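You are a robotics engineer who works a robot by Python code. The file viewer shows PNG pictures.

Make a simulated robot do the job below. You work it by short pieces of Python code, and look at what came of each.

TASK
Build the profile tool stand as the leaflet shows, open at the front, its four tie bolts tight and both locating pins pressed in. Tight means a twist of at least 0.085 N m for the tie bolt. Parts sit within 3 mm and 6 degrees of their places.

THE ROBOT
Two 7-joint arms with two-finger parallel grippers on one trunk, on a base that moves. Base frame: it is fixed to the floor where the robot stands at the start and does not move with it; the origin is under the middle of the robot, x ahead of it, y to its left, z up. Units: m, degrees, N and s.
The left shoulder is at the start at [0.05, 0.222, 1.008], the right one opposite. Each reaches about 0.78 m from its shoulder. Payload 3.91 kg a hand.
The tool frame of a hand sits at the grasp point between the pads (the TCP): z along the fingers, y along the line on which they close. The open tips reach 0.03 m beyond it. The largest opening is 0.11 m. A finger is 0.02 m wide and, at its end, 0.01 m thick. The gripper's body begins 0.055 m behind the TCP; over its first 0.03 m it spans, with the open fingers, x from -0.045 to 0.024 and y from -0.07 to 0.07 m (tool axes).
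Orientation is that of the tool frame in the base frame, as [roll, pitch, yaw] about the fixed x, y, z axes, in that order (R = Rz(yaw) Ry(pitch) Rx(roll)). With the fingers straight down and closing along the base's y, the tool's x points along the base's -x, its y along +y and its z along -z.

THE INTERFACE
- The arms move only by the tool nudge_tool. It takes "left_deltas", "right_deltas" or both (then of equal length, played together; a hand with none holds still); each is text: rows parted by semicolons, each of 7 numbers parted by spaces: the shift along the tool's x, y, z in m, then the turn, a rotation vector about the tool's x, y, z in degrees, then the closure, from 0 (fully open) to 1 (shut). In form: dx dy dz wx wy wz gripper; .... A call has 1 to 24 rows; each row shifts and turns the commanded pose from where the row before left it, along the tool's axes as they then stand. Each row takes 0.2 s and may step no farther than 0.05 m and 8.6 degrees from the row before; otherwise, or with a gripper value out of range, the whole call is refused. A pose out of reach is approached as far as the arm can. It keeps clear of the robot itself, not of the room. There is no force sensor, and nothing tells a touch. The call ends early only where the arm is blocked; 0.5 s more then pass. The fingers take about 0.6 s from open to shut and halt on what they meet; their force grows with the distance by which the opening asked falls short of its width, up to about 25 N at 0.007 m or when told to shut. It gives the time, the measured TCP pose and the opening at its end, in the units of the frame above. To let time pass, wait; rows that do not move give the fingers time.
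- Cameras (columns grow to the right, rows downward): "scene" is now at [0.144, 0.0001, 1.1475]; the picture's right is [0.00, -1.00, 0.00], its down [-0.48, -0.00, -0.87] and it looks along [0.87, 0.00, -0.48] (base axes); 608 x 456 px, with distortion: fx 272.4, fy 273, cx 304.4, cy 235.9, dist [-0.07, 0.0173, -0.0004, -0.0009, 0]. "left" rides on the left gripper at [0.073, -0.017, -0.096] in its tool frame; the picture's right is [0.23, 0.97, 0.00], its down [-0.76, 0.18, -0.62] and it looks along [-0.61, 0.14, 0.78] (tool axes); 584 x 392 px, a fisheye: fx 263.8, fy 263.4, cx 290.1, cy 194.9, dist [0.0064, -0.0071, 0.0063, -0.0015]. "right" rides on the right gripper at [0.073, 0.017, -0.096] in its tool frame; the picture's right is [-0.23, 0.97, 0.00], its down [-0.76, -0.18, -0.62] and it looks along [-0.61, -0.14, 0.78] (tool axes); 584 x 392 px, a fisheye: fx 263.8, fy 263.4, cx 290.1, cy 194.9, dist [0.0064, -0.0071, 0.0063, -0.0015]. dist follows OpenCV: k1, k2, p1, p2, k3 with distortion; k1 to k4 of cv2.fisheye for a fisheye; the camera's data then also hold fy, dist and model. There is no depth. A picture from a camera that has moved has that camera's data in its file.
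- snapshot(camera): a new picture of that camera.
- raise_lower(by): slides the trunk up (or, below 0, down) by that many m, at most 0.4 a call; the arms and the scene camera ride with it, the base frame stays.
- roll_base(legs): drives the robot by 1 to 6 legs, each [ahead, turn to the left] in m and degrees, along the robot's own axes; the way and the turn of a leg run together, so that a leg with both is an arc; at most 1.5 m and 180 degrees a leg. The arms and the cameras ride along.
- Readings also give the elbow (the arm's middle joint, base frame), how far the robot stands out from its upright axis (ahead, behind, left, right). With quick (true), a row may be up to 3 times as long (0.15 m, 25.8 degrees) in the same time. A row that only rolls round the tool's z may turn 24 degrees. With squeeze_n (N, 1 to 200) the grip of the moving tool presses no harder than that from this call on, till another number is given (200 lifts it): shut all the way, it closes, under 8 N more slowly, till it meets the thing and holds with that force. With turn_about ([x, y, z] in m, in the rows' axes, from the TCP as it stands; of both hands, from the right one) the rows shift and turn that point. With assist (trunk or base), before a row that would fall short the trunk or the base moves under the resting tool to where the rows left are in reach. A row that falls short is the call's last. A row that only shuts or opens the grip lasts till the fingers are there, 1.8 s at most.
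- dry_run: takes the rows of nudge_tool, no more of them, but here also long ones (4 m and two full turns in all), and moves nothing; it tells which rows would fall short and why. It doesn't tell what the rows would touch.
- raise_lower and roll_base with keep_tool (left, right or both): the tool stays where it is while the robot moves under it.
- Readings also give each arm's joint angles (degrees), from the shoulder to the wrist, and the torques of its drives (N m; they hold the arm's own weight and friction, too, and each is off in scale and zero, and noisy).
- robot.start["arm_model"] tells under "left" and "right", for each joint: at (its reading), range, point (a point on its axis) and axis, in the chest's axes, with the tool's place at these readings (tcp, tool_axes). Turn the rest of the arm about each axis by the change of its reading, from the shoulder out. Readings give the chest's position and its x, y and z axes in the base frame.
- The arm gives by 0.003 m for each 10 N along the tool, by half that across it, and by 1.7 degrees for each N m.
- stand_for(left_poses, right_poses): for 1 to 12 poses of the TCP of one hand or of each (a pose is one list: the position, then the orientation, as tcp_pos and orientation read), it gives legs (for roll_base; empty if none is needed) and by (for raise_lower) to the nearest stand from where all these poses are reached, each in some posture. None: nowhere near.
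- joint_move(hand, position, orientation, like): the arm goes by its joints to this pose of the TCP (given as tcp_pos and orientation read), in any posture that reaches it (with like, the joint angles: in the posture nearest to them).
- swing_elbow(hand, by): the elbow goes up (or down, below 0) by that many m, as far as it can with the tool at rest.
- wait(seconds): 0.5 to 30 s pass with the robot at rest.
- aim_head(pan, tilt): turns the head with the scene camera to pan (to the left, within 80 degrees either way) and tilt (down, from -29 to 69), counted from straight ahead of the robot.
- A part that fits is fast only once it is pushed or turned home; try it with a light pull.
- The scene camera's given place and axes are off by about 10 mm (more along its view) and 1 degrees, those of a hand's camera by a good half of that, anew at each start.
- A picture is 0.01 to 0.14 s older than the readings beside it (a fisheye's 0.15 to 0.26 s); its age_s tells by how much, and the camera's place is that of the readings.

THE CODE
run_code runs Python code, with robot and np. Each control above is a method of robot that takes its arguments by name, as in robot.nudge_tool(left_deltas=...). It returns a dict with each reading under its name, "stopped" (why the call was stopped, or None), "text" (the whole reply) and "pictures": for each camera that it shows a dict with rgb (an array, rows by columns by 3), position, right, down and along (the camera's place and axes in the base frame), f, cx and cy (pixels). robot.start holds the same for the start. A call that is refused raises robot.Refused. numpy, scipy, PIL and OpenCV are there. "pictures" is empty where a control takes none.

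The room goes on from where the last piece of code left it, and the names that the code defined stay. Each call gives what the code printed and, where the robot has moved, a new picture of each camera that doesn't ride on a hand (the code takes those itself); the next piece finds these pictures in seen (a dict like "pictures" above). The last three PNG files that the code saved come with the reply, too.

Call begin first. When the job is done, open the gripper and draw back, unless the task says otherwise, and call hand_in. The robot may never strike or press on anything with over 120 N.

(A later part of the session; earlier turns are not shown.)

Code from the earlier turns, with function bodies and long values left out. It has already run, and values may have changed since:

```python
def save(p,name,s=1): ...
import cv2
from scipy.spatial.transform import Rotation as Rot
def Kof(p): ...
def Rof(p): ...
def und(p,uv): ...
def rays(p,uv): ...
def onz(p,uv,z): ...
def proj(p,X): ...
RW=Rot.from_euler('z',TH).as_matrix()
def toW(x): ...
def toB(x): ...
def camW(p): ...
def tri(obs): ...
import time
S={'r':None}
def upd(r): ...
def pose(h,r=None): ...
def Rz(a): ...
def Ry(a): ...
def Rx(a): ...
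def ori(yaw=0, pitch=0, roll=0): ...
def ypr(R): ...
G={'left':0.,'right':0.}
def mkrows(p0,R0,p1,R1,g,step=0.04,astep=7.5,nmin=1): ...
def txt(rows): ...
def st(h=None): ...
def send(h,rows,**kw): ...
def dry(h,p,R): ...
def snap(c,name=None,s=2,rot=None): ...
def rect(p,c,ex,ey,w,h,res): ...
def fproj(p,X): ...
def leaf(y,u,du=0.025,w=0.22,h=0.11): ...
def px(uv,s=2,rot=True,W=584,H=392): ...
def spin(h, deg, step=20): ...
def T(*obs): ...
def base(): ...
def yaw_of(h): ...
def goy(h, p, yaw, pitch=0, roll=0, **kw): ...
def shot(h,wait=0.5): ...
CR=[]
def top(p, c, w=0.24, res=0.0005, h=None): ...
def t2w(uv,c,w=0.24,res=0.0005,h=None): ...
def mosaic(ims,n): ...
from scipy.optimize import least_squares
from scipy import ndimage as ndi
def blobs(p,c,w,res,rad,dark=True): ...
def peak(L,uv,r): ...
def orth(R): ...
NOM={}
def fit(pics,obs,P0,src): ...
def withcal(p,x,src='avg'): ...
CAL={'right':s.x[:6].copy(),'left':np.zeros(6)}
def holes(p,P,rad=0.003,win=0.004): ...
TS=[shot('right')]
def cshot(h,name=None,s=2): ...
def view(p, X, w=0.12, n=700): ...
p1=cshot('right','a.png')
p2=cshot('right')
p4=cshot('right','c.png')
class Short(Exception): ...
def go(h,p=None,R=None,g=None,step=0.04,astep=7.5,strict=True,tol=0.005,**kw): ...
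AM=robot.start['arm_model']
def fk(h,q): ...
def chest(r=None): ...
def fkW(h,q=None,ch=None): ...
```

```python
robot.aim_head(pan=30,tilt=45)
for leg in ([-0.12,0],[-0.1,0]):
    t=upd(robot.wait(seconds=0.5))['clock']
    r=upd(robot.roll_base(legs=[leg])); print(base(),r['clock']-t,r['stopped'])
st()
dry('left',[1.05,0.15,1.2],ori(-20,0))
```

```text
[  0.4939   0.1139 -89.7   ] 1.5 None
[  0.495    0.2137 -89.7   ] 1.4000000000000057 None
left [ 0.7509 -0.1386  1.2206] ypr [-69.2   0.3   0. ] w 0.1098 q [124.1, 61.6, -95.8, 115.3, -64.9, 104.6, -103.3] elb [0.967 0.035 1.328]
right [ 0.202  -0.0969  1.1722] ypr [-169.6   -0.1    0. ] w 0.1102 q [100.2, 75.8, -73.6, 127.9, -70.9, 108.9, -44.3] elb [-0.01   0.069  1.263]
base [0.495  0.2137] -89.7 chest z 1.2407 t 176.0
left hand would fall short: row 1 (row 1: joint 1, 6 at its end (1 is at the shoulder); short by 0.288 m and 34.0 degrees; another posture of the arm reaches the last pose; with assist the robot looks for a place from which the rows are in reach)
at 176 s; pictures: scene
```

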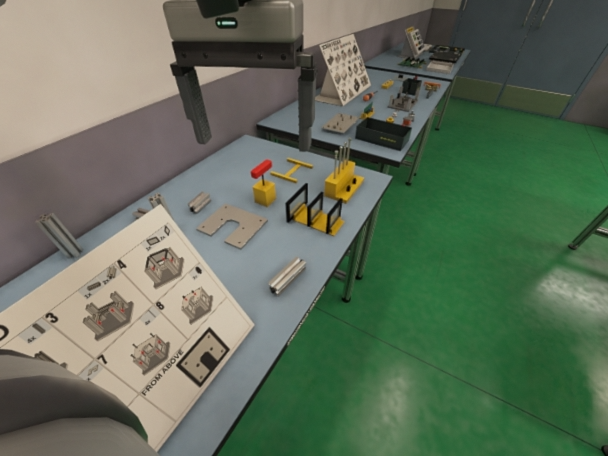

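```python
print('edge',onz(p4,px([(80,685),(600,647),(1020,490)]),0.8), onz(p1,px([(392,300),(400,650)]),0.8))
def ik(h,p,R,ch,q0,it=60):
    lo,hi=np.array(AM[h]['range']).T; q=np.array(q0,float)
    for _ in range(it):
        t,Rt,pts,ax=fkW(h,q,ch); e=np.r_[p-t,0.3*Rot.from_matrix(R@Rt.T).as_rotvec()]
        if np.linalg.norm(e)<2e-4: break
        J=np.vstack([np.cross(ax,t-pts).T,0.3*ax.T])
        dq=np.degrees(J.T@np.linalg.solve(J@J.T+1e-4*np.eye(6),e)); dq*=min(1,20/np.abs(dq).max())
        q=np.clip(q+dq,lo,hi)
    return q,np.linalg.norm(e)
def stance(x,y,hd,z=1.24): return np.array([x,y,z]),Rz(hd)
# leaflet as point cloud (face, top edge, brace)
_u=np.linspace(0,1,16); _y=np.linspace(-0.098,0.327,22)
LPTS=np.array([[0.783+0.138*u,y,0.80+0.278*u] for u in _u for y in _y]+[[0.921+0.04*u,y,1.04-0.24*u] for u in _u for y in _y[4:-4:2]])
def segd(P,a,b):
    d=b-a; t=np.clip((P-a)@d/(d@d),0,1); return np.linalg.norm(P-a-t[:,None]*d,axis=1).min()
def clear(h,q=None,ch=None,P=None):
    P=LPTS if P is None else P
    t,R,pts,_=fkW(h,q,ch); sh,el,wr=pts[1],pts[3],pts[5]
    cam=t+R@np.array([0.078,0.017*(1 if h=='right' else -1),-0.105])
    return np.array([segd(P,sh,el)-0.065,segd(P,el,wr)-0.052,segd(P,wr,t-0.12*R[:,2])-0.05,segd(P,t+R@[-0.01,-0.05,-0.08],t+R@[-0.01,0.05,-0.08])-0.038,segd(P,cam,cam+R@[-0.03,0,-0.01])-0.028])
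def family(h,p,R,ch,n=30,seed=0):
    rs=np.random.RandomState(seed); lo,hi=np.array(AM[h]['range']).T; out=[]
    for i in range(n):
        q0=np.array([90,50,-90,80,-90,80,0.])+rs.randn(7)*[35,30,35,20,35,20,0]; q0[6]=rs.uniform(-170,170)
        q,e=ik(h,np.array(p,float),R,ch,np.clip(q0,lo,hi))
        if e<5e-4: out.append((min(clear(h,q,ch)),min(np.minimum(q-lo,hi-q)[[0,1,2,4,5,6]]),q))
    return out
def best(h,p,R,ch,n=16):
    f=family(h,p,R,ch,n)
    if not f: return None
    c,m,q=max(f,key=lambda a:min(a[0]*500,a[1],25)+a[0]*10); return round(c,3),round(m),np.round(q).astype(int),np.round(fkW(h,q,ch)[2][3],2)
t=time.time()
for hd,x in((-30,0.535),(-45,0.51),(-60,0.5),(-90,0.5)):
    y=0.2-(0.222*np.cos(np.radians(hd))+0.05*np.sin(np.radians(hd))); ch=stance(x,y,hd); print(hd,ch[0])
    for P,yaw in(([1.206,0.263,0.93],-22),([1.063,0.178,0.92],-22),([1.11,0.16,0.855],-22),([1.18,0.2,0.855],68),([1.206,0.263,1.1],68)):
        print('   ',P,best('left',P,ori(yaw),ch,10))
print(time.time()-t)
```

```text
edge [[ 0.7033 -0.1093  0.8   ]
 [ 0.7001 -0.4664  0.8   ]
 [ 0.6958 -0.7881  0.8   ]] [[ 0.7016 -0.123   0.8   ]
 [ 0.7003 -0.2996  0.8   ]]
-30 [0.535  0.0327 1.24  ]
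    [1.206, 0.263, 0.93] None
    [1.063, 0.178, 0.92] (np.float64(0.033), 29, array([  75,   75,  -97,  103,  -99,   70, -143]), array([0.91, 0.4 , 1.21]))
    [1.11, 0.16, 0.855] (np.float64(0.044), 23, array([  71,   63, -101,   83,  -96,   61, -149]), array([0.94, 0.35, 1.19]))
    [1.18, 0.2, 0.855] (np.float64(0.054), 36, array([  77,   56, -111,   60,  -79,   59,  -80]), array([0.96, 0.32, 1.19]))
    [1.206, 0.263, 1.1] (np.float64(0.141), 26, array([ 116,   65, -121,   62,  -77,   89,  -88]), array([0.93, 0.36, 1.29]))
-45 [0.51   0.0784 1.24  ]
    [1.206, 0.263, 0.93] None
    [1.063, 0.178, 0.92] (np.float64(0.033), 32, array([  68,   90,  -94,  106,  -97,   65, -140]), array([0.92, 0.4 , 1.23]))
    [1.11, 0.16, 0.855] (np.float64(0.066), 26, array([  73,   77, -108,   87,  -92,   55, -146]), array([0.96, 0.35, 1.21]))
    [1.18, 0.2, 0.855] (np.float64(0.07), 31, array([  78,   71, -116,   65,  -76,   55,  -77]), array([0.97, 0.32, 1.21]))
    [1.206, 0.263, 1.1] (np.float64(0.113), 18, array([ 121,   84, -115,   67,  -90,   97,  -85]), array([0.94, 0.38, 1.26]))
-60 [0.5    0.1323 1.24  ]
    [1.206, 0.263, 0.93] None
    [1.063, 0.178, 0.92] (np.float64(0.033), 36, array([  59,  105,  -92,  110,  -94,   57, -136]), array([0.95, 0.39, 1.27]))
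    [1.11, 0.16, 0.855] (np.float64(0.068), 29, array([  54,   91,  -94,   91,  -90,   50, -143]), array([0.98, 0.34, 1.23]))
    [1.18, 0.2, 0.855] (np.float64(0.084), 29, array([  76,   87, -118,   70,  -74,   51,  -74]), array([0.99, 0.32, 1.22]))
    [1.206, 0.263, 1.1] (np.float64(0.148), 29, array([ 42, 109, -53,  73, -74,  86, -84]), array([0.94, 0.38, 1.31]))
-90 [0.5  0.25 1.24]
    [1.206, 0.263, 0.93] (np.float64(0.137), 26, array([ -30,  109,  -89,   70, -138,  -47,  -53]), array([1.01, 0.16, 1.31]))
    [1.063, 0.178, 0.92] (np.float64(0.033), 23, array([  31,  124,  -99,  111,  -66,   25, -143]), array([0.98, 0.28, 1.37]))
    [1.11, 0.16, 0.855] (np.float64(0.068), 26, array([  54,  111, -116,   92,  -69,   31, -146]), array([1.01, 0.28, 1.29]))
    [1.18, 0.2, 0.855] (np.float64(0.121), 32, array([  39,  104, -115,   72,  -27,   32,  -95]), array([1.02, 0.24, 1.28]))
    [1.206, 0.263, 1.1] (np.float64(0.179), 19, array([ -23,  128, -105,   75, -141,  -65,   38]), array([0.97, 0.14, 1.4 ]))
5.125939846038818
at 176 s; pictures: none, as the robot has not moved
```

```python
r=upd(robot.roll_base(legs=[[0.04,0],[0,29.7]])); st(); print(clear('left'))
dry('left',[1.05,0.15,1.15],ori(0,0))
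go('left',[1.03,0.13,1.17],ori(-15,0)); st('left'); print(clear('left'))
p=cshot('left','a.png')
```

```text
left [ 0.8904 -0.0088  1.2186] ypr [-39.8   0.2   0. ] w 0.1098 q [124.0, 61.6, -95.7, 115.2, -64.9, 104.7, -103.3] elb [0.998 0.246 1.328]
right [ 0.3911 -0.2398  1.1721] ypr [-140.3   -0.1   -0.2] w 0.1102 q [100.1, 75.7, -73.5, 127.8, -70.9, 108.9, -44.4] elb [ 0.124 -0.199  1.262]
base [0.4936 0.1709] -60.3 chest z 1.2394 t 178.7
[0.1506 0.2079 0.2124 0.1826 0.2375]
every row is in reach
left [1.0295 0.1303 1.1714] ypr [-15.3   0.1   0.2] w 0.1098 q [119.9, 93.7, -94.0, 112.9, -81.3, 114.5, -113.8] elb [0.97  0.385 1.24 ]
[0.0977 0.1256 0.1887 0.164  0.1717]
Traceback (most recent call last):
  File "code30", line 5, in <module>
    p=cshot('left','a.png')
  File "code24", line 3, in cshot
    p=withcal(shot(h),CAL[h])
  File "code23", line 4, in withcal
    R2=p['R']@NOM[p['hand']][1]; c2=p['tcp']+p['R']@NOM[p['hand']][0]
              ~~~^^^^^^^^^^^
KeyError: 'left'
at 181 s; pictures: scene
```

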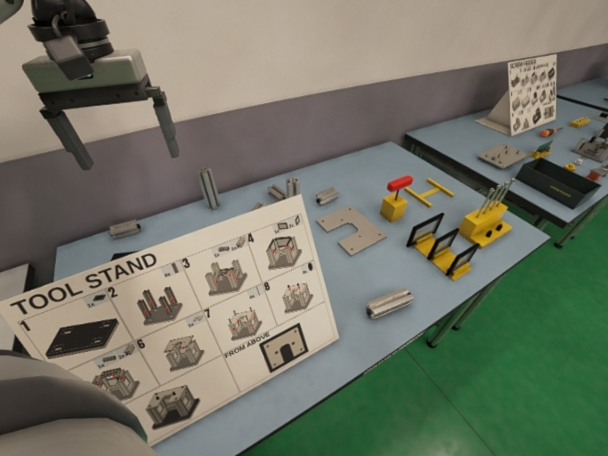

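```python
M=np.diag([1,-1,1.]); Rn=NOM['right'][1]
NOM['left']=(np.array([0.073,-0.017,-0.096]),np.c_[-M@Rn[:,0],M@Rn[:,1],M@Rn[:,2]])
print(np.mean([p['R'].T@(p['position']-p['tcp']) for p in CR+TS],0))
go('left',[1.10,0.18,1.1],ori(-10,0)); print(clear('left'))
go('left',[1.12,0.2,1.0],ori(-10,0)); st('left'); print(clear('left'))
p=cshot('left','a.png'); BC=np.array([1.134,0.22,0.82]); save(top(p,BC,0.28,0.0003),'b.png')
```

```text
[ 0.0725  0.0167 -0.0953]
[0.0882 0.1138 0.1774 0.168  0.1324]
left [1.1192 0.2029 0.9994] ypr [-9.8  0.3  0. ] w 0.1098 q [108.6, 104.7, -112.6, 98.6, -95.4, 86.0, -134.4] elb [0.943 0.427 1.21 ]
[0.0888 0.0975 0.1534 0.1627 0.0945]
at 184 s; pictures: scene, a.png, b.png
```

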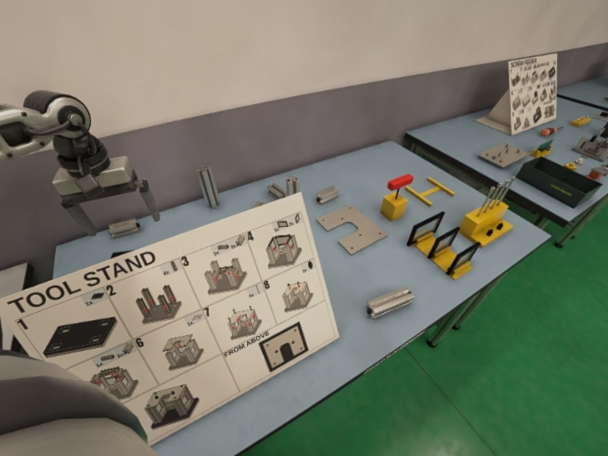

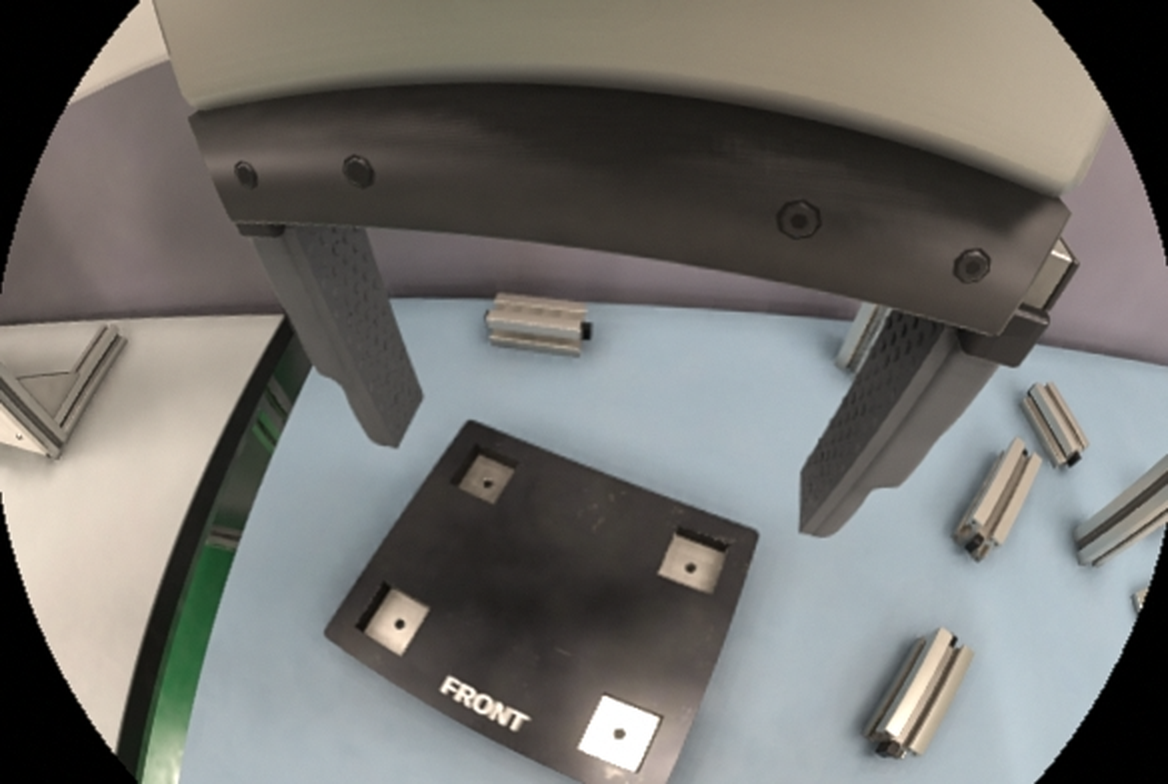

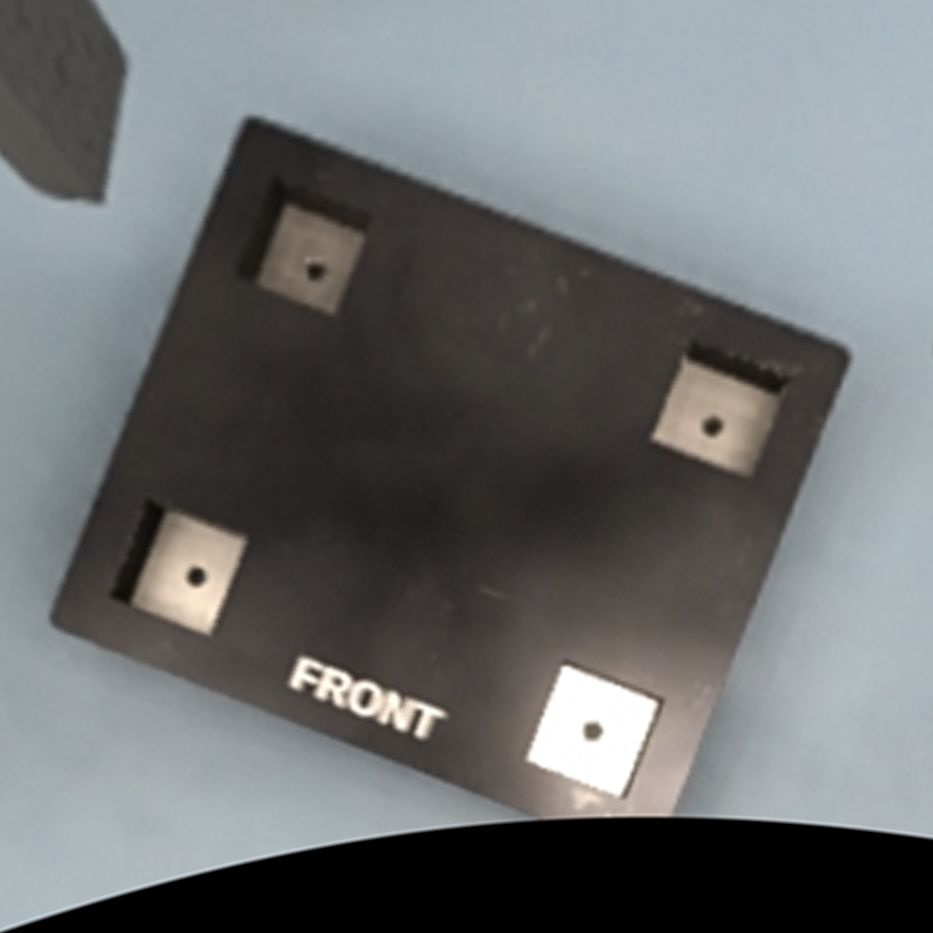

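```python
def dyaw(h,yaw):
    d=(yaw-ypr(pose(h)[1])[0]+180)%360-180; q7=S['r'][h+'_joint angles'][6]; sg=1 if h=='left' else -1
    return min((d-360,d,d+360),key=lambda x:max(abs(q7+sg*x),160)*10+abs(x)*0.01)
def goy(h,p,yaw,pitch=0,roll=0,**kw):
    d=dyaw(h,yaw)
    if abs(d)>30: spin(h,d)
    return go(h,p,ori(yaw,pitch,roll),**kw)
CL=[shot('left')]
for yaw,pitch,roll,d,z in [(-10,15,0,0.03,0.97),(-10,-12,0,-0.02,0.98),(0,0,14,0.0,0.95),(0,0,-14,0.0,0.95),(45,0,0,0.01,0.96),(90,0,0,0.02,0.94),(90,15,0,0.05,1.0),(90,-15,0,-0.01,0.97),(135,0,0,0.01,0.97),(180,0,0,0.01,0.95),(180,-15,0,-0.01,1.0),(180,12,10,0.03,0.97),(225,0,0,0.02,0.96),(260,0,0,0.02,0.95),(260,-10,-12,0.0,1.0)]:
    pos=BC-Rz(yaw)@np.array([d,0,0]); pos[2]=z
    r=goy('left',pos,yaw,pitch,roll); CL.append(shot('left')); c=clear('left'); 
    if c.min()<0.04: print(yaw,c); break
st('left')
save(mosaic([top(p,BC,0.26,0.0008) for p in CL],4),'a.png')
```

```text
left [1.1322 0.2193 1.0004] ypr [-100.2   -9.8  -11.6] w 0.1098 q [107.2, 94.7, -115.7, 84.7, -90.3, 96.5, 131.6] elb [0.972 0.392 1.23 ]
at 213 s; pictures: scene, a.png
```

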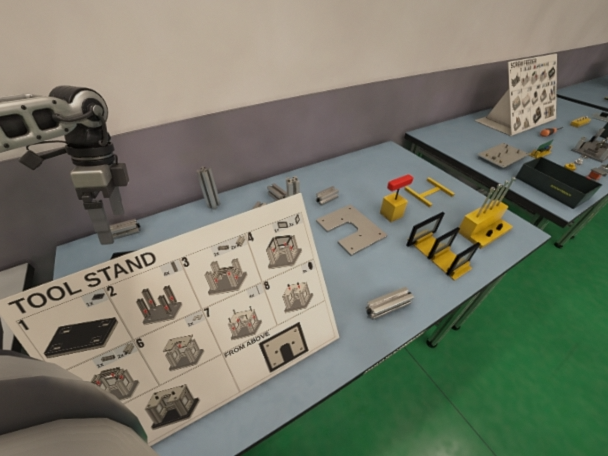

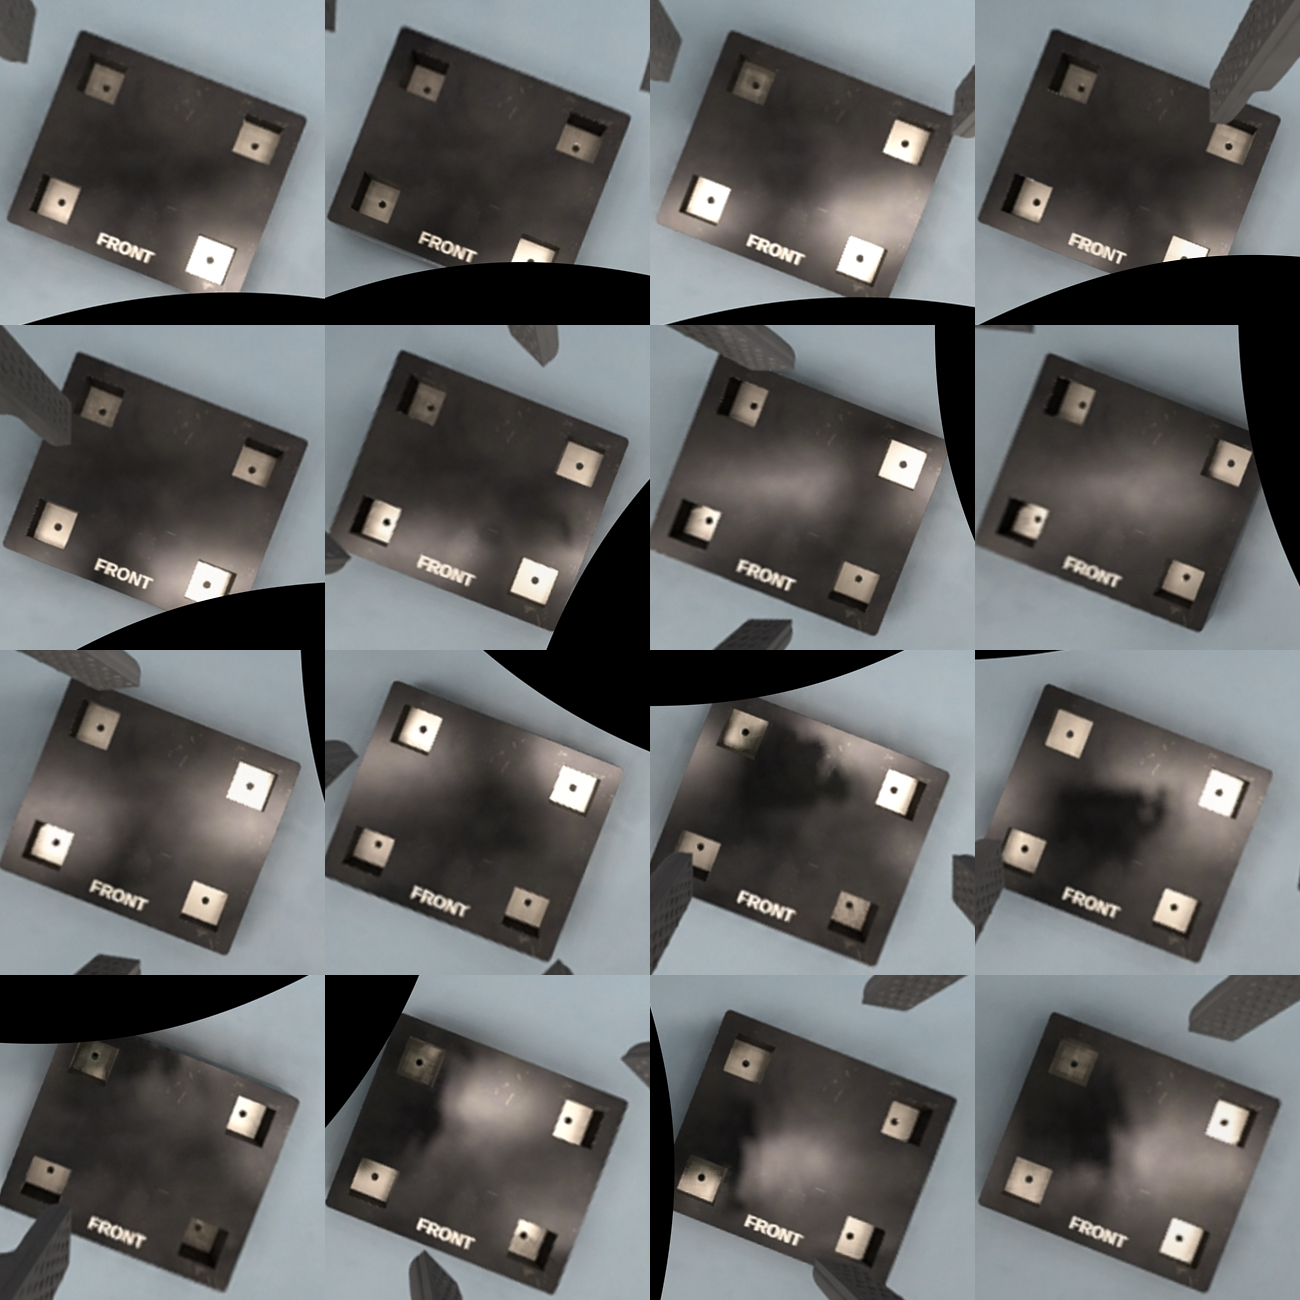

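```python
hl=[[(106,88),(255,146),(61,202),(210,260)],[(426,90),(576,148),(382,204),None],[(755,85),(905,143),(710,200),(859,258)],[(1080,88),(1228,146),(1036,202),None],
[(102,412),(252,469),(58,526),(207,584)],[(430,408),(579,466),(386,522),(535,580)],[(754,406),(903,464),(709,520),(858,579)],[(1082,405),(1231,463),(1037,519),(1186,576)],
[(100,728),(249,786),(56,842),(205,900)],[(423,730),(573,788),(378,844),(528,902)],[(745,732),(894,790),(700,847),(849,905)],[(1069,734),(1219,792),(1025,849),(1174,907)],
[(95,1056),(243,1114),(50,1170),(198,1228)],[(419,1062),(568,1120),(374,1177),(523,1235)],[(746,1063),(894,1121),(701,1178),(850,1235)],[(1074,1064),(1224,1122),(1029,1179),(1179,1238)]]
obsL=[]
for k,p in enumerate(CL):
    for j,uv in enumerate(hl[k]):
        if uv is None: continue
        X=t2w([(uv[0]-325*(k%4),uv[1]-325*(k//4))],BC,0.26,0.0008)[0]
        hh=holes(p,[X],0.0025,0.0015)[0]
        obsL.append((k,j,fproj(p,hh[:3])[0]))
P0=np.array([[1.2,0.265,0.81],[1.153,0.143,0.81],[1.107,0.30,0.81],[1.06,0.18,0.81]])
NOM['left']=(np.array([0.0727,-0.0167,-0.0955]),NOM['left'][1])
s=fit(CL,obsL,P0,'avg'); print('rms px',np.sqrt(np.mean(s.fun**2)),s.x[:3]*1000,np.degrees(s.x[3:6])); BH=s.x[6:].reshape(-1,3); print(BH)
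from scipy.spatial.distance import pdist
print(pdist(BH))
CAL['left']=s.x[:6].copy()
res=s.fun.reshape(-1,2); ks=np.array([o[0] for o in obsL]); print(np.round([res[ks==k].mean(0) for k in range(len(CL))],2).T)
J=s.jac; cov=np.linalg.inv(J.T@J)*0.45**2*3; print('sd',np.sqrt(np.diag(cov))[:9]*1000)
CLc=[withcal(p,CAL['left']) for p in CL]
print(CLc[0]['R'].T@(CLc[0]['position']-CLc[0]['tcp']))
```

```text
rms px 0.4262277915532156 [ 0.3527 -1.3767  3.3731] [-0.0881  0.9272 -0.5404]
[[1.1962 0.2718 0.8114]
 [1.1505 0.1494 0.8113]
 [1.1021 0.3068 0.8116]
 [1.0565 0.1845 0.8112]]
[0.1307 0.1003 0.1647 0.1647 0.1004 0.1305]
[[-0.11 -0.28 -0.32  0.08 -0.01  0.14 -1.29  0.32  0.42  0.27  0.47 -0.22 -0.17  0.38 -0.61  0.05]
 [ 0.33 -0.28  0.03 -0.16 -0.1   0.04  0.3   0.4   0.67 -0.67 -0.62 -0.2   0.26 -0.02 -0.02 -0.07]]
sd [1.4592 1.3576 1.7453 4.6595 5.4071 5.0772 0.7607 0.6008 1.4242]
[ 0.0704 -0.0161 -0.0919]
at 213 s; pictures: none, as the robot has not moved
```

```python
HB=np.array([[0.05,0.065,0],[0.05,-0.065,0],[-0.05,0.065,0],[-0.05,-0.065,0]])  # BL, BR, FL, FR
def fitb(pics,obs,x0):
    def f(x):
        P=HB@Rz(x[9]*1000).T+x[6:9]; c=[withcal(p,x) for p in pics]
        return np.concatenate([fproj(c[k],P[j])[0]-uv for k,j,uv in obs]+[x[:3]/0.02])
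    return least_squares(f,x0,loss='soft_l1',f_scale=0.5,x_scale=0.001)
s=fitb(CL,obsL,np.r_[CAL['left'],BH.mean(0),-0.0204]); print(np.sqrt(np.mean(s.fun**2)),s.x[:3]*1000,np.degrees(s.x[3:6]),s.x[6:9],s.x[9]*1000)
CAL['left']=s.x[:6].copy(); BO=s.x[6:9].copy(); BY=s.x[9]*1000
CLc=[withcal(p,CAL['left']) for p in CL]
def bw(u,v,z): return np.r_[BO[:2],0]+Rz(BY)@np.array([u,v,z])
def btop(p,u,v,z,w=0.22,res=0.0003,h=None):
    R=Rz(BY); return rect(p,bw(u,v,z),-R[:,1],-R[:,0],w,h or w,res)
for z in np.arange(0.819,0.829,0.001):
    ims=[btop(CLc[k],-0.071,0,z,0.06,0.0003,0.025).astype(float).mean(2) for k in (0,2,5,6,7,8,9,10,11,12,13,14,15)]
    ims=np.array([(i-i.mean())/i.std() for i in ims]); print(round(z,3),round(ims.mean(0).std(),4),end='; ')
save(mosaic([btop(CLc[k],0,0,0.824,0.21,0.0003,0.18) for k in (2,5,9,14)],2),'a.png')
```

```text
0.42748319467402285 [ 0.3171 -1.3436  4.0618] [-0.0654  0.9481 -0.5786] [1.1264 0.2281 0.8118] -20.40288887576776
0.819 0.7149; 0.82 0.7432; 0.821 0.7751; 0.822 0.8125; 0.823 0.8536; 0.824 0.8921; 0.825 0.9202; 0.826 0.932; 0.827 0.9254; 0.828 0.9041; 0.829 0.8751;
at 213 s; pictures: a.png
```

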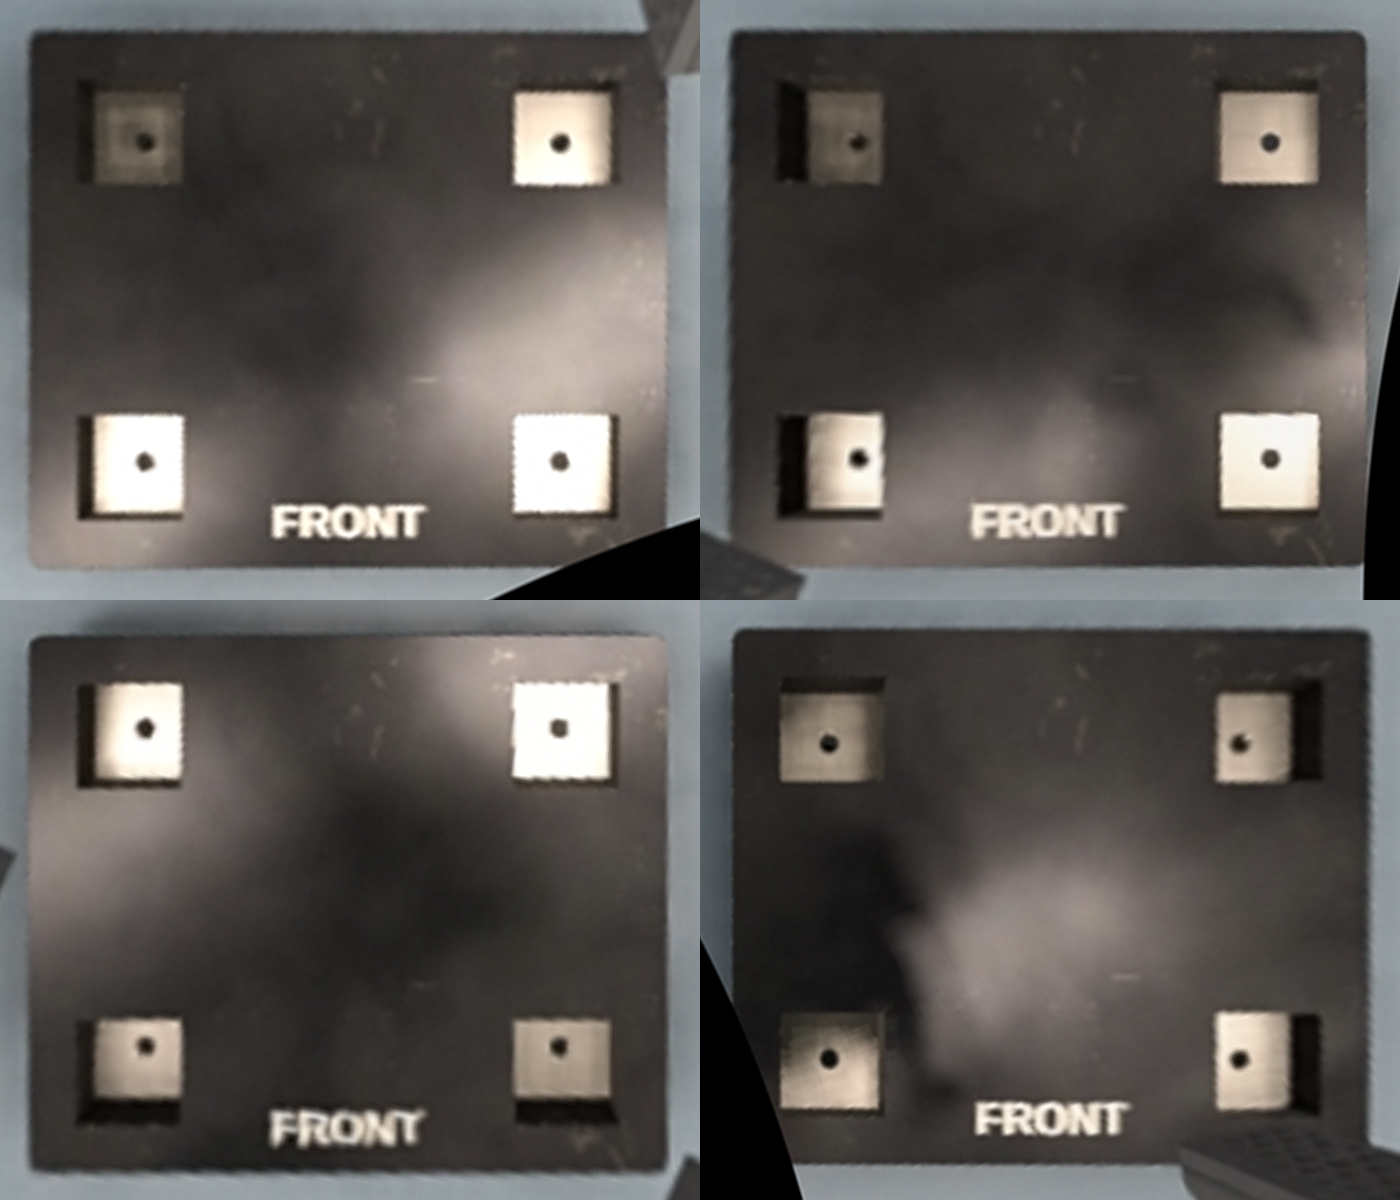

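```python
HELD={'pts':None}   # points of a held thing in the tool frame
def sweep(legs,h='left'):
    x,y,a=base(); z=chest()[0][2]; m=9; mx=0
    for d,t in legs:
        n=12
        for i in range(n):
            a+=t/n/2; x+=d/n*np.cos(np.radians(a)); y+=d/n*np.sin(np.radians(a)); a+=t/n/2
            ch=stance(x,y,a,z); m=min(m,clear(h,None,ch).min()); tt,R,_,_=fkW(h,None,ch); mx=max(mx,tt[0])
            m=min(m,segd(LPTS,tt,tt+0.03*R[:,2])-0.03)
            if HELD['pts'] is not None:
                for P in HELD['pts']: m=min(m,np.linalg.norm(LPTS-(tt+R@P),axis=1).min()-0.02)
    return m,mx,np.array([x,y,a]),tt
def drive(legs,minc=0.03,**kw):
    m,mx,e,tt=sweep(legs)
    if (m<minc or mx>1.36) and not kw: print('sweep',m,mx,e,tt); raise Short()
    r=upd(robot.roll_base(legs=[[float(a),float(b)] for a,b in legs],**kw))
    if r['stopped']: print('BASE STOPPED',r['stopped']); raise Short()
    print('base',base(),'sweep clearance %.3f'%m); return r
goy('left',[1.14,0.2,1.06],90)
go('left',[1.14,0.2,1.06],ori(0,0)) if False else goy('left',[1.14,0.2,1.06],10)
drive([[0,-29.7]]); st('left')
go('left',[1.11,-0.17,1.02],ori(-20,0)); print(clear('left')); st('left')
pa=cshot('left','a.png')
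go('left',[1.2,-0.05,1.02],ori(0,12)); print(clear('left')); st('left')
pb=cshot('left','b.png')
```

```text
base [  0.4928   0.1698 -90.3   ] sweep clearance 0.084
left [ 1.0677 -0.1282  1.0596] ypr [-19.7  -0.1  -0.1] w 0.1098 q [94.2, 100.8, -89.5, 93.4, -90.4, 94.7, -116.8] elb [1.012 0.153 1.229]
[0.0934 0.131  0.1615 0.1752 0.1064]
left [ 1.1105 -0.1703  1.0196] ypr [-19.7  -0.2  -0. ] w 0.1098 q [90.9, 90.4, -96.4, 74.4, -88.3, 84.8, -125.4] elb [1.014 0.099 1.235]
[0.0946 0.1289 0.2129 0.2365 0.157 ]
left [ 1.2016 -0.0502  1.019 ] ypr [-0.5 12.1 -0.1] w 0.1098 q [87.7, 107.8, -94.4, 78.5, -98.8, 77.9, -117.8] elb [1.005 0.188 1.237]
at 223 s; pictures: scene, a.png, b.png
```

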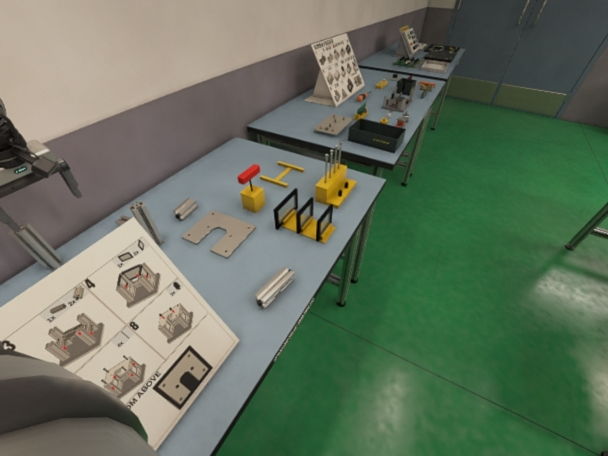

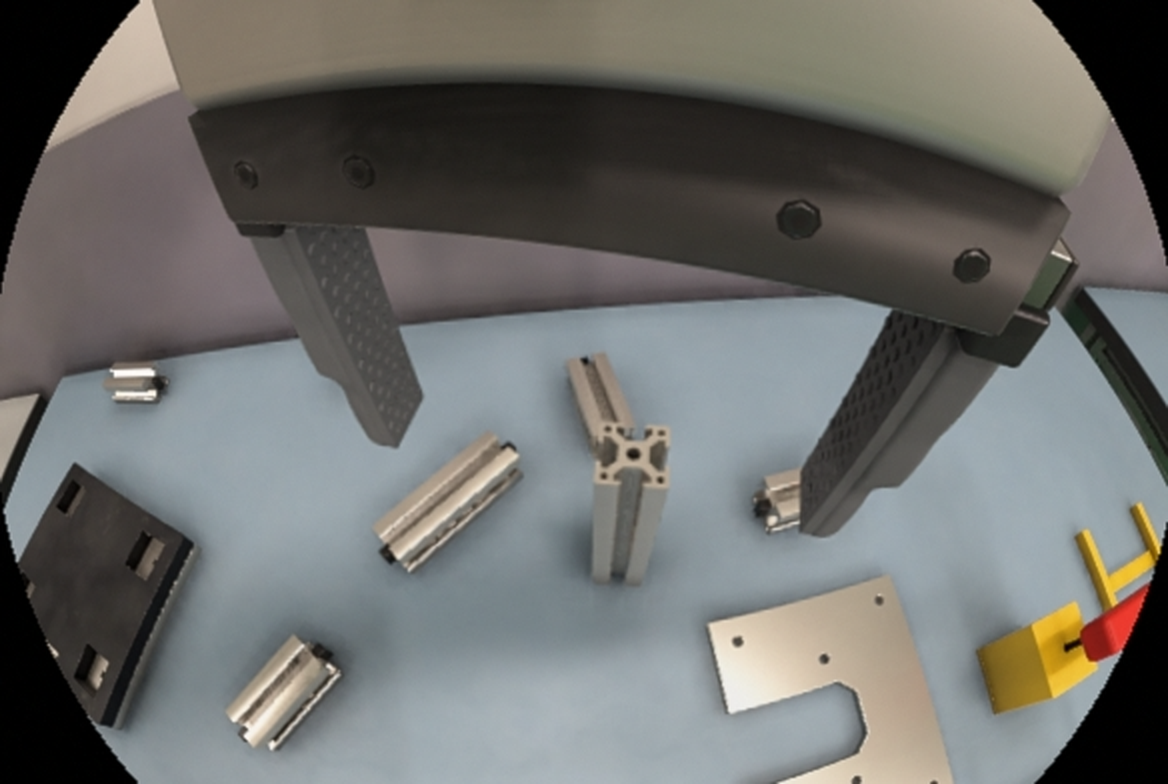

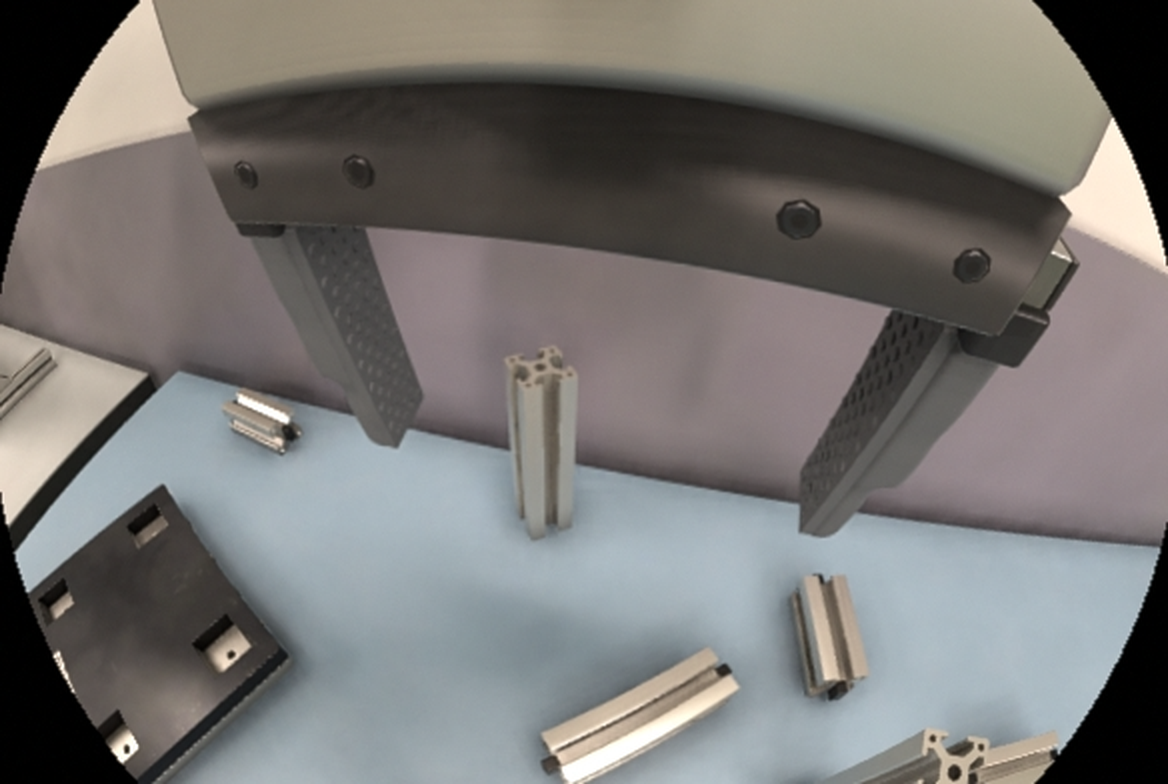

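```python
PA,e=T((pa,(633,453)),(pb,(955,772))); print(PA,e)
print('far post',onz(pb,px([(540,367)]),PA[2]))
go('left',[PA[0]-0.0,PA[1],1.0],ori(-10,0))
go('left',[PA[0],PA[1],0.975],ori(-10,0)); pc=cshot('left','a.png')
save(np.hstack([top(p,PA,0.06,0.0001) for p in (pa,pc)]),'b.png'); st('left')
```

```text
[ 1.1486 -0.1904  0.9314] [0.1, 0.1]
far post [[ 1.3184 -0.001   0.9314]]
left [ 1.1493 -0.1903  0.9762] ypr [-9.7  0.2 -0.2] w 0.1098 q [80.2, 81.0, -94.9, 55.2, -82.9, 77.0, -125.9] elb [1.008 0.053 1.228]
at 226 s; pictures: scene, a.png, b.png
```

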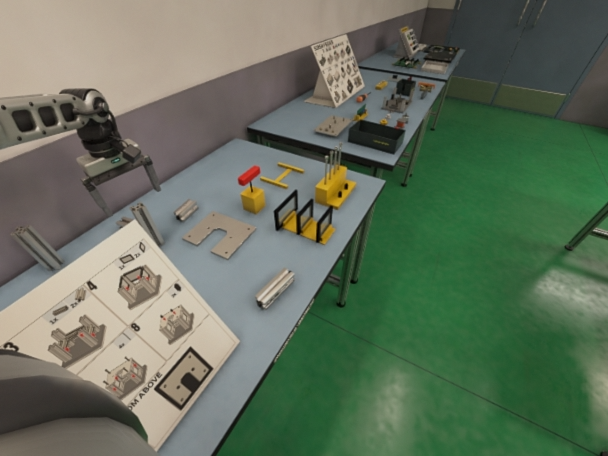

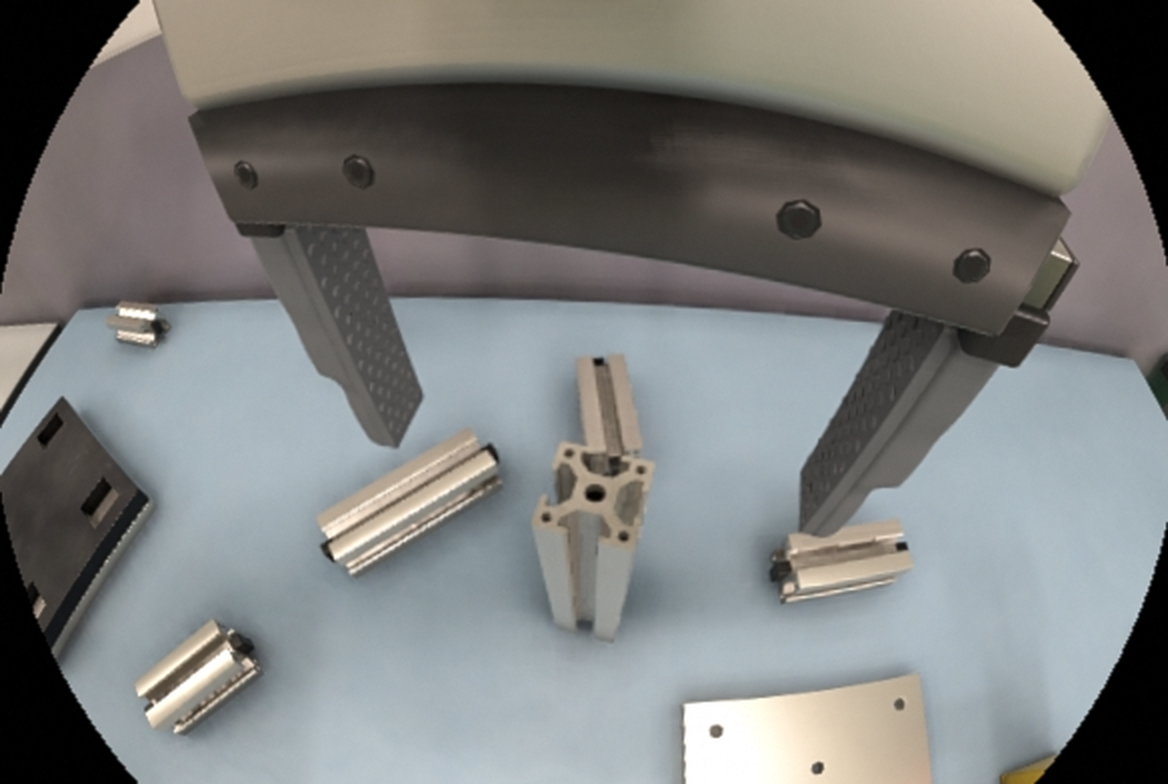

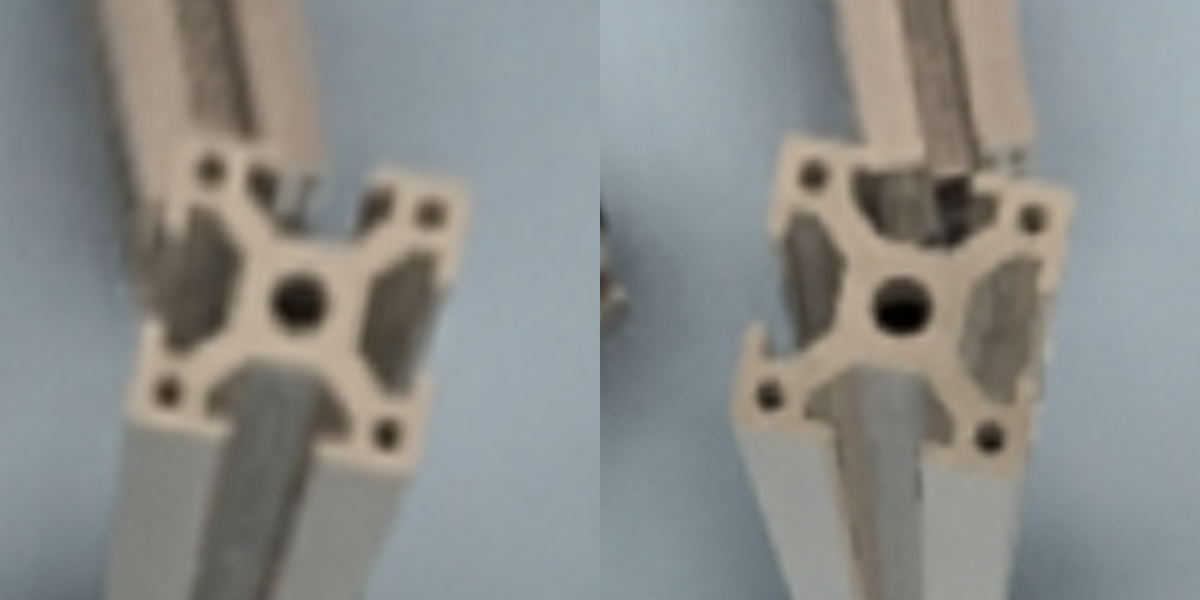

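```python
def postfit(p,X,yaw0=None,win=0.004,show=None):
    X=np.array(X,float); res=0.0002; w=0.06
    im=top(p,X,w,res).astype(np.float32).mean(2)
    L1=ndi.gaussian_laplace(im,0.0013/res)*(0.0013/res)**2; L0=ndi.gaussian_laplace(im,0.0022/res)*(0.0022/res)**2
    c0,v0=peak(L0,(149.5,149.5),int(win/res))
    def pts(x):
        a=np.radians(x[2]+np.array([45,135,225,315])); r=x[3]/res
        return np.c_[x[0]-r*np.sin(a),x[1]-r*np.cos(a)]
    def sc(x):
        P=pts(x); return ndi.map_coordinates(L1,[P[:,1],P[:,0]],order=1).sum()+0.5*ndi.map_coordinates(L0,[[x[1]],[x[0]]],order=1)[0]
    ys=np.arange(-45,45,1.) if yaw0 is None else yaw0+np.arange(-8,8.1,1)
    y=max(ys,key=lambda y:sc([*c0,y,0.0158]))
    from scipy.optimize import minimize
    x0=np.array([*c0,y,15.8])
    s=minimize(lambda x:-sc([x[0],x[1],x[2],x[3]/1000]),x0,method='Nelder-Mead',options={'initial_simplex':np.vstack([x0,x0+np.diag([1,1,1,0.3])])})
    x=s.x; return t2w(x[:2],X,w,res)[0],x[2],x[3],-s.fun
for p in (pa,pc): print(postfit(p,PA))
PA,ya,_,_=postfit(pc,PA)
def grip(h,g,**kw):
    G[h]=g; r=send(h,[[0,0,0,0,0,0,g]],**kw); return r[h+'_width']
def wid(w): return 1-w/0.11
go('left',[PA[0],PA[1],0.975],ori(ya),g=wid(0.06))
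go('left',[PA[0],PA[1],0.916],ori(ya),step=0.02)
pd=cshot('left','a.png'); f=postfit(pd,PA,ya); print(f, 'in tool',pd['R'].T@(f[0]-pd['tcp']),ypr(pd['R']))
```

```text
(array([ 1.1482, -0.1903,  0.9314]), np.float64(-11.033972668621855), np.float64(15.849348616491657), np.float64(264.9013671875))
(array([ 1.1477, -0.1905,  0.9314]), np.float64(-11.30958721182639), np.float64(15.864348636907042), np.float64(284.17291259765625))
(array([ 1.1476, -0.1898,  0.9314]), np.float64(-10.71318439960936), np.float64(15.97624588132997), np.float64(192.7761993408203)) in tool [-0.0009 -0.0012 -0.0139] [-11.3  -0.1  -0.3]
at 228 s; pictures: scene, a.png
```

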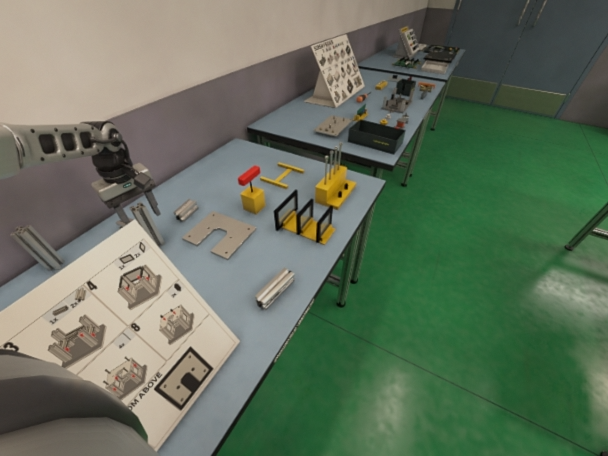

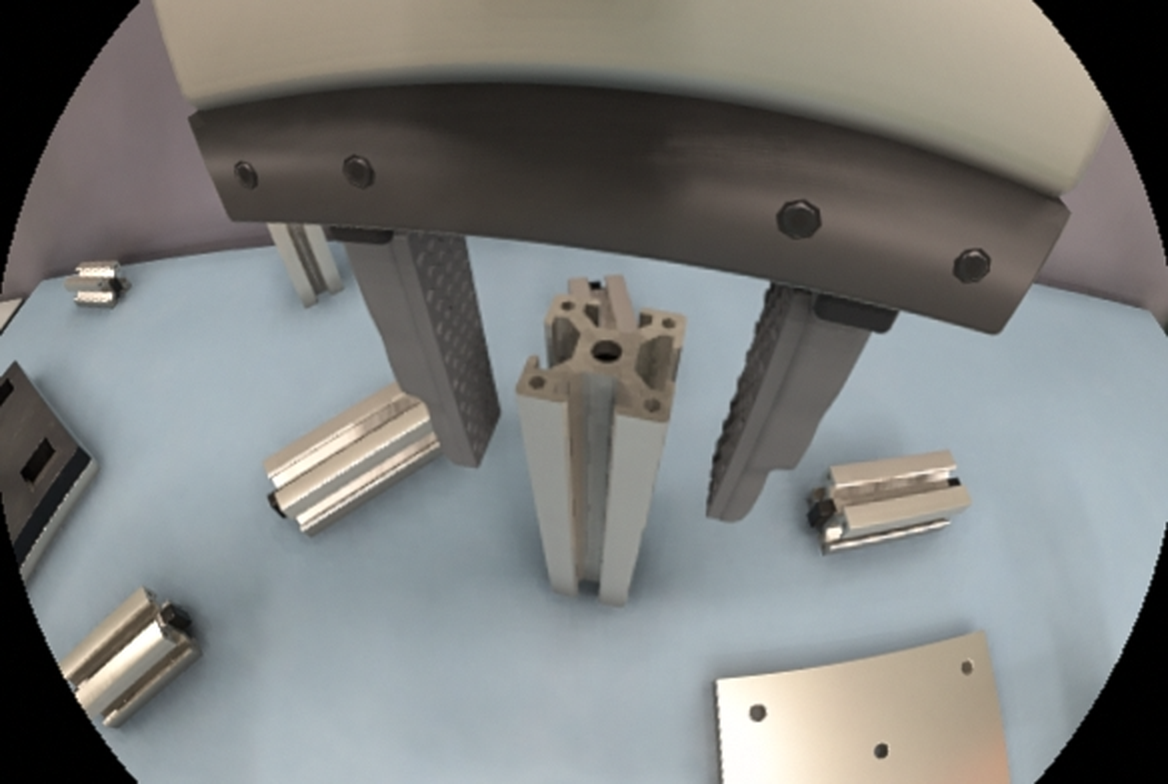

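```python
def tcam(p):
    # the same picture with its camera in the tool frame (calibrated, free of reading noise)
    h=p['hand']; x=CAL[h]; t,Rn=NOM[h]; q=dict(p)
    q['position']=t+Rn@x[:3]; q['right'],q['down'],q['along']=(Rn@Rot.from_rotvec(x[3:6]).as_matrix()).T
    return q
def placed(p,tcp,R):
    q=tcam(p); q['position']=tcp+R@q['position']
    for k in('right','down','along'): q[k]=R@q[k]
    return q
def hview(p,pitch=0): return placed(p,np.zeros(3),ori(0,pitch))   # hand frame: X ahead of the camera, Y left, z up
print(grip('left',wid(0.038))); print(grip('left',1,squeeze_n=10)); print(grip('left',1,squeeze_n=200))
pe=cshot('left'); print(postfit(hview(pe),[0,0,0.0139],0)); z0=pe['tcp'][2]; print(z0)
go('left',pose('left')[0]+[0,0,0.04],ori(ya),step=0.02)
pf=cshot('left','a.png'); print(postfit(hview(pf),[0,0,0.0139],0),pf['w'])
def grid(im,w,res,stepmm=5,h=None,marks=()):
    im=im.copy(); H,Wd=im.shape[:2]
    for m in marks:
        P=np.array(m,float); uv=np.c_[-P[:,1]/res+Wd/2-.5,-P[:,0]/res+H/2-.5]
        cv2.polylines(im,[np.round(uv*16).astype(np.int32)],True,(255,0,0),1,cv2.LINE_AA,4)
    return im
def sq(a,b=None,c=(0,0)):
    b=b or a; return np.array([[a/2,b/2],[a/2,-b/2],[-a/2,-b/2],[-a/2,b/2]])+c
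save(grid(top(hview(pf),[0,0,0.0139-0.13],0.06,0.0001),0.06,0.0001,marks=[sq(0.03)]),'b.png')
```

```text
0.0374
0.03
0.03
(array([-0.0002, -0.0006,  0.0139]), np.float64(0.0005361935952163724), np.float64(15.980573421500708), np.float64(142.3658905029297))
0.9176
(array([-0.0002, -0.0006,  0.0139]), np.float64(0.5115277743537258), np.float64(15.839832356343056), np.float64(202.72052001953125)) 0.0299
at 232 s; pictures: scene, a.png, b.png
```

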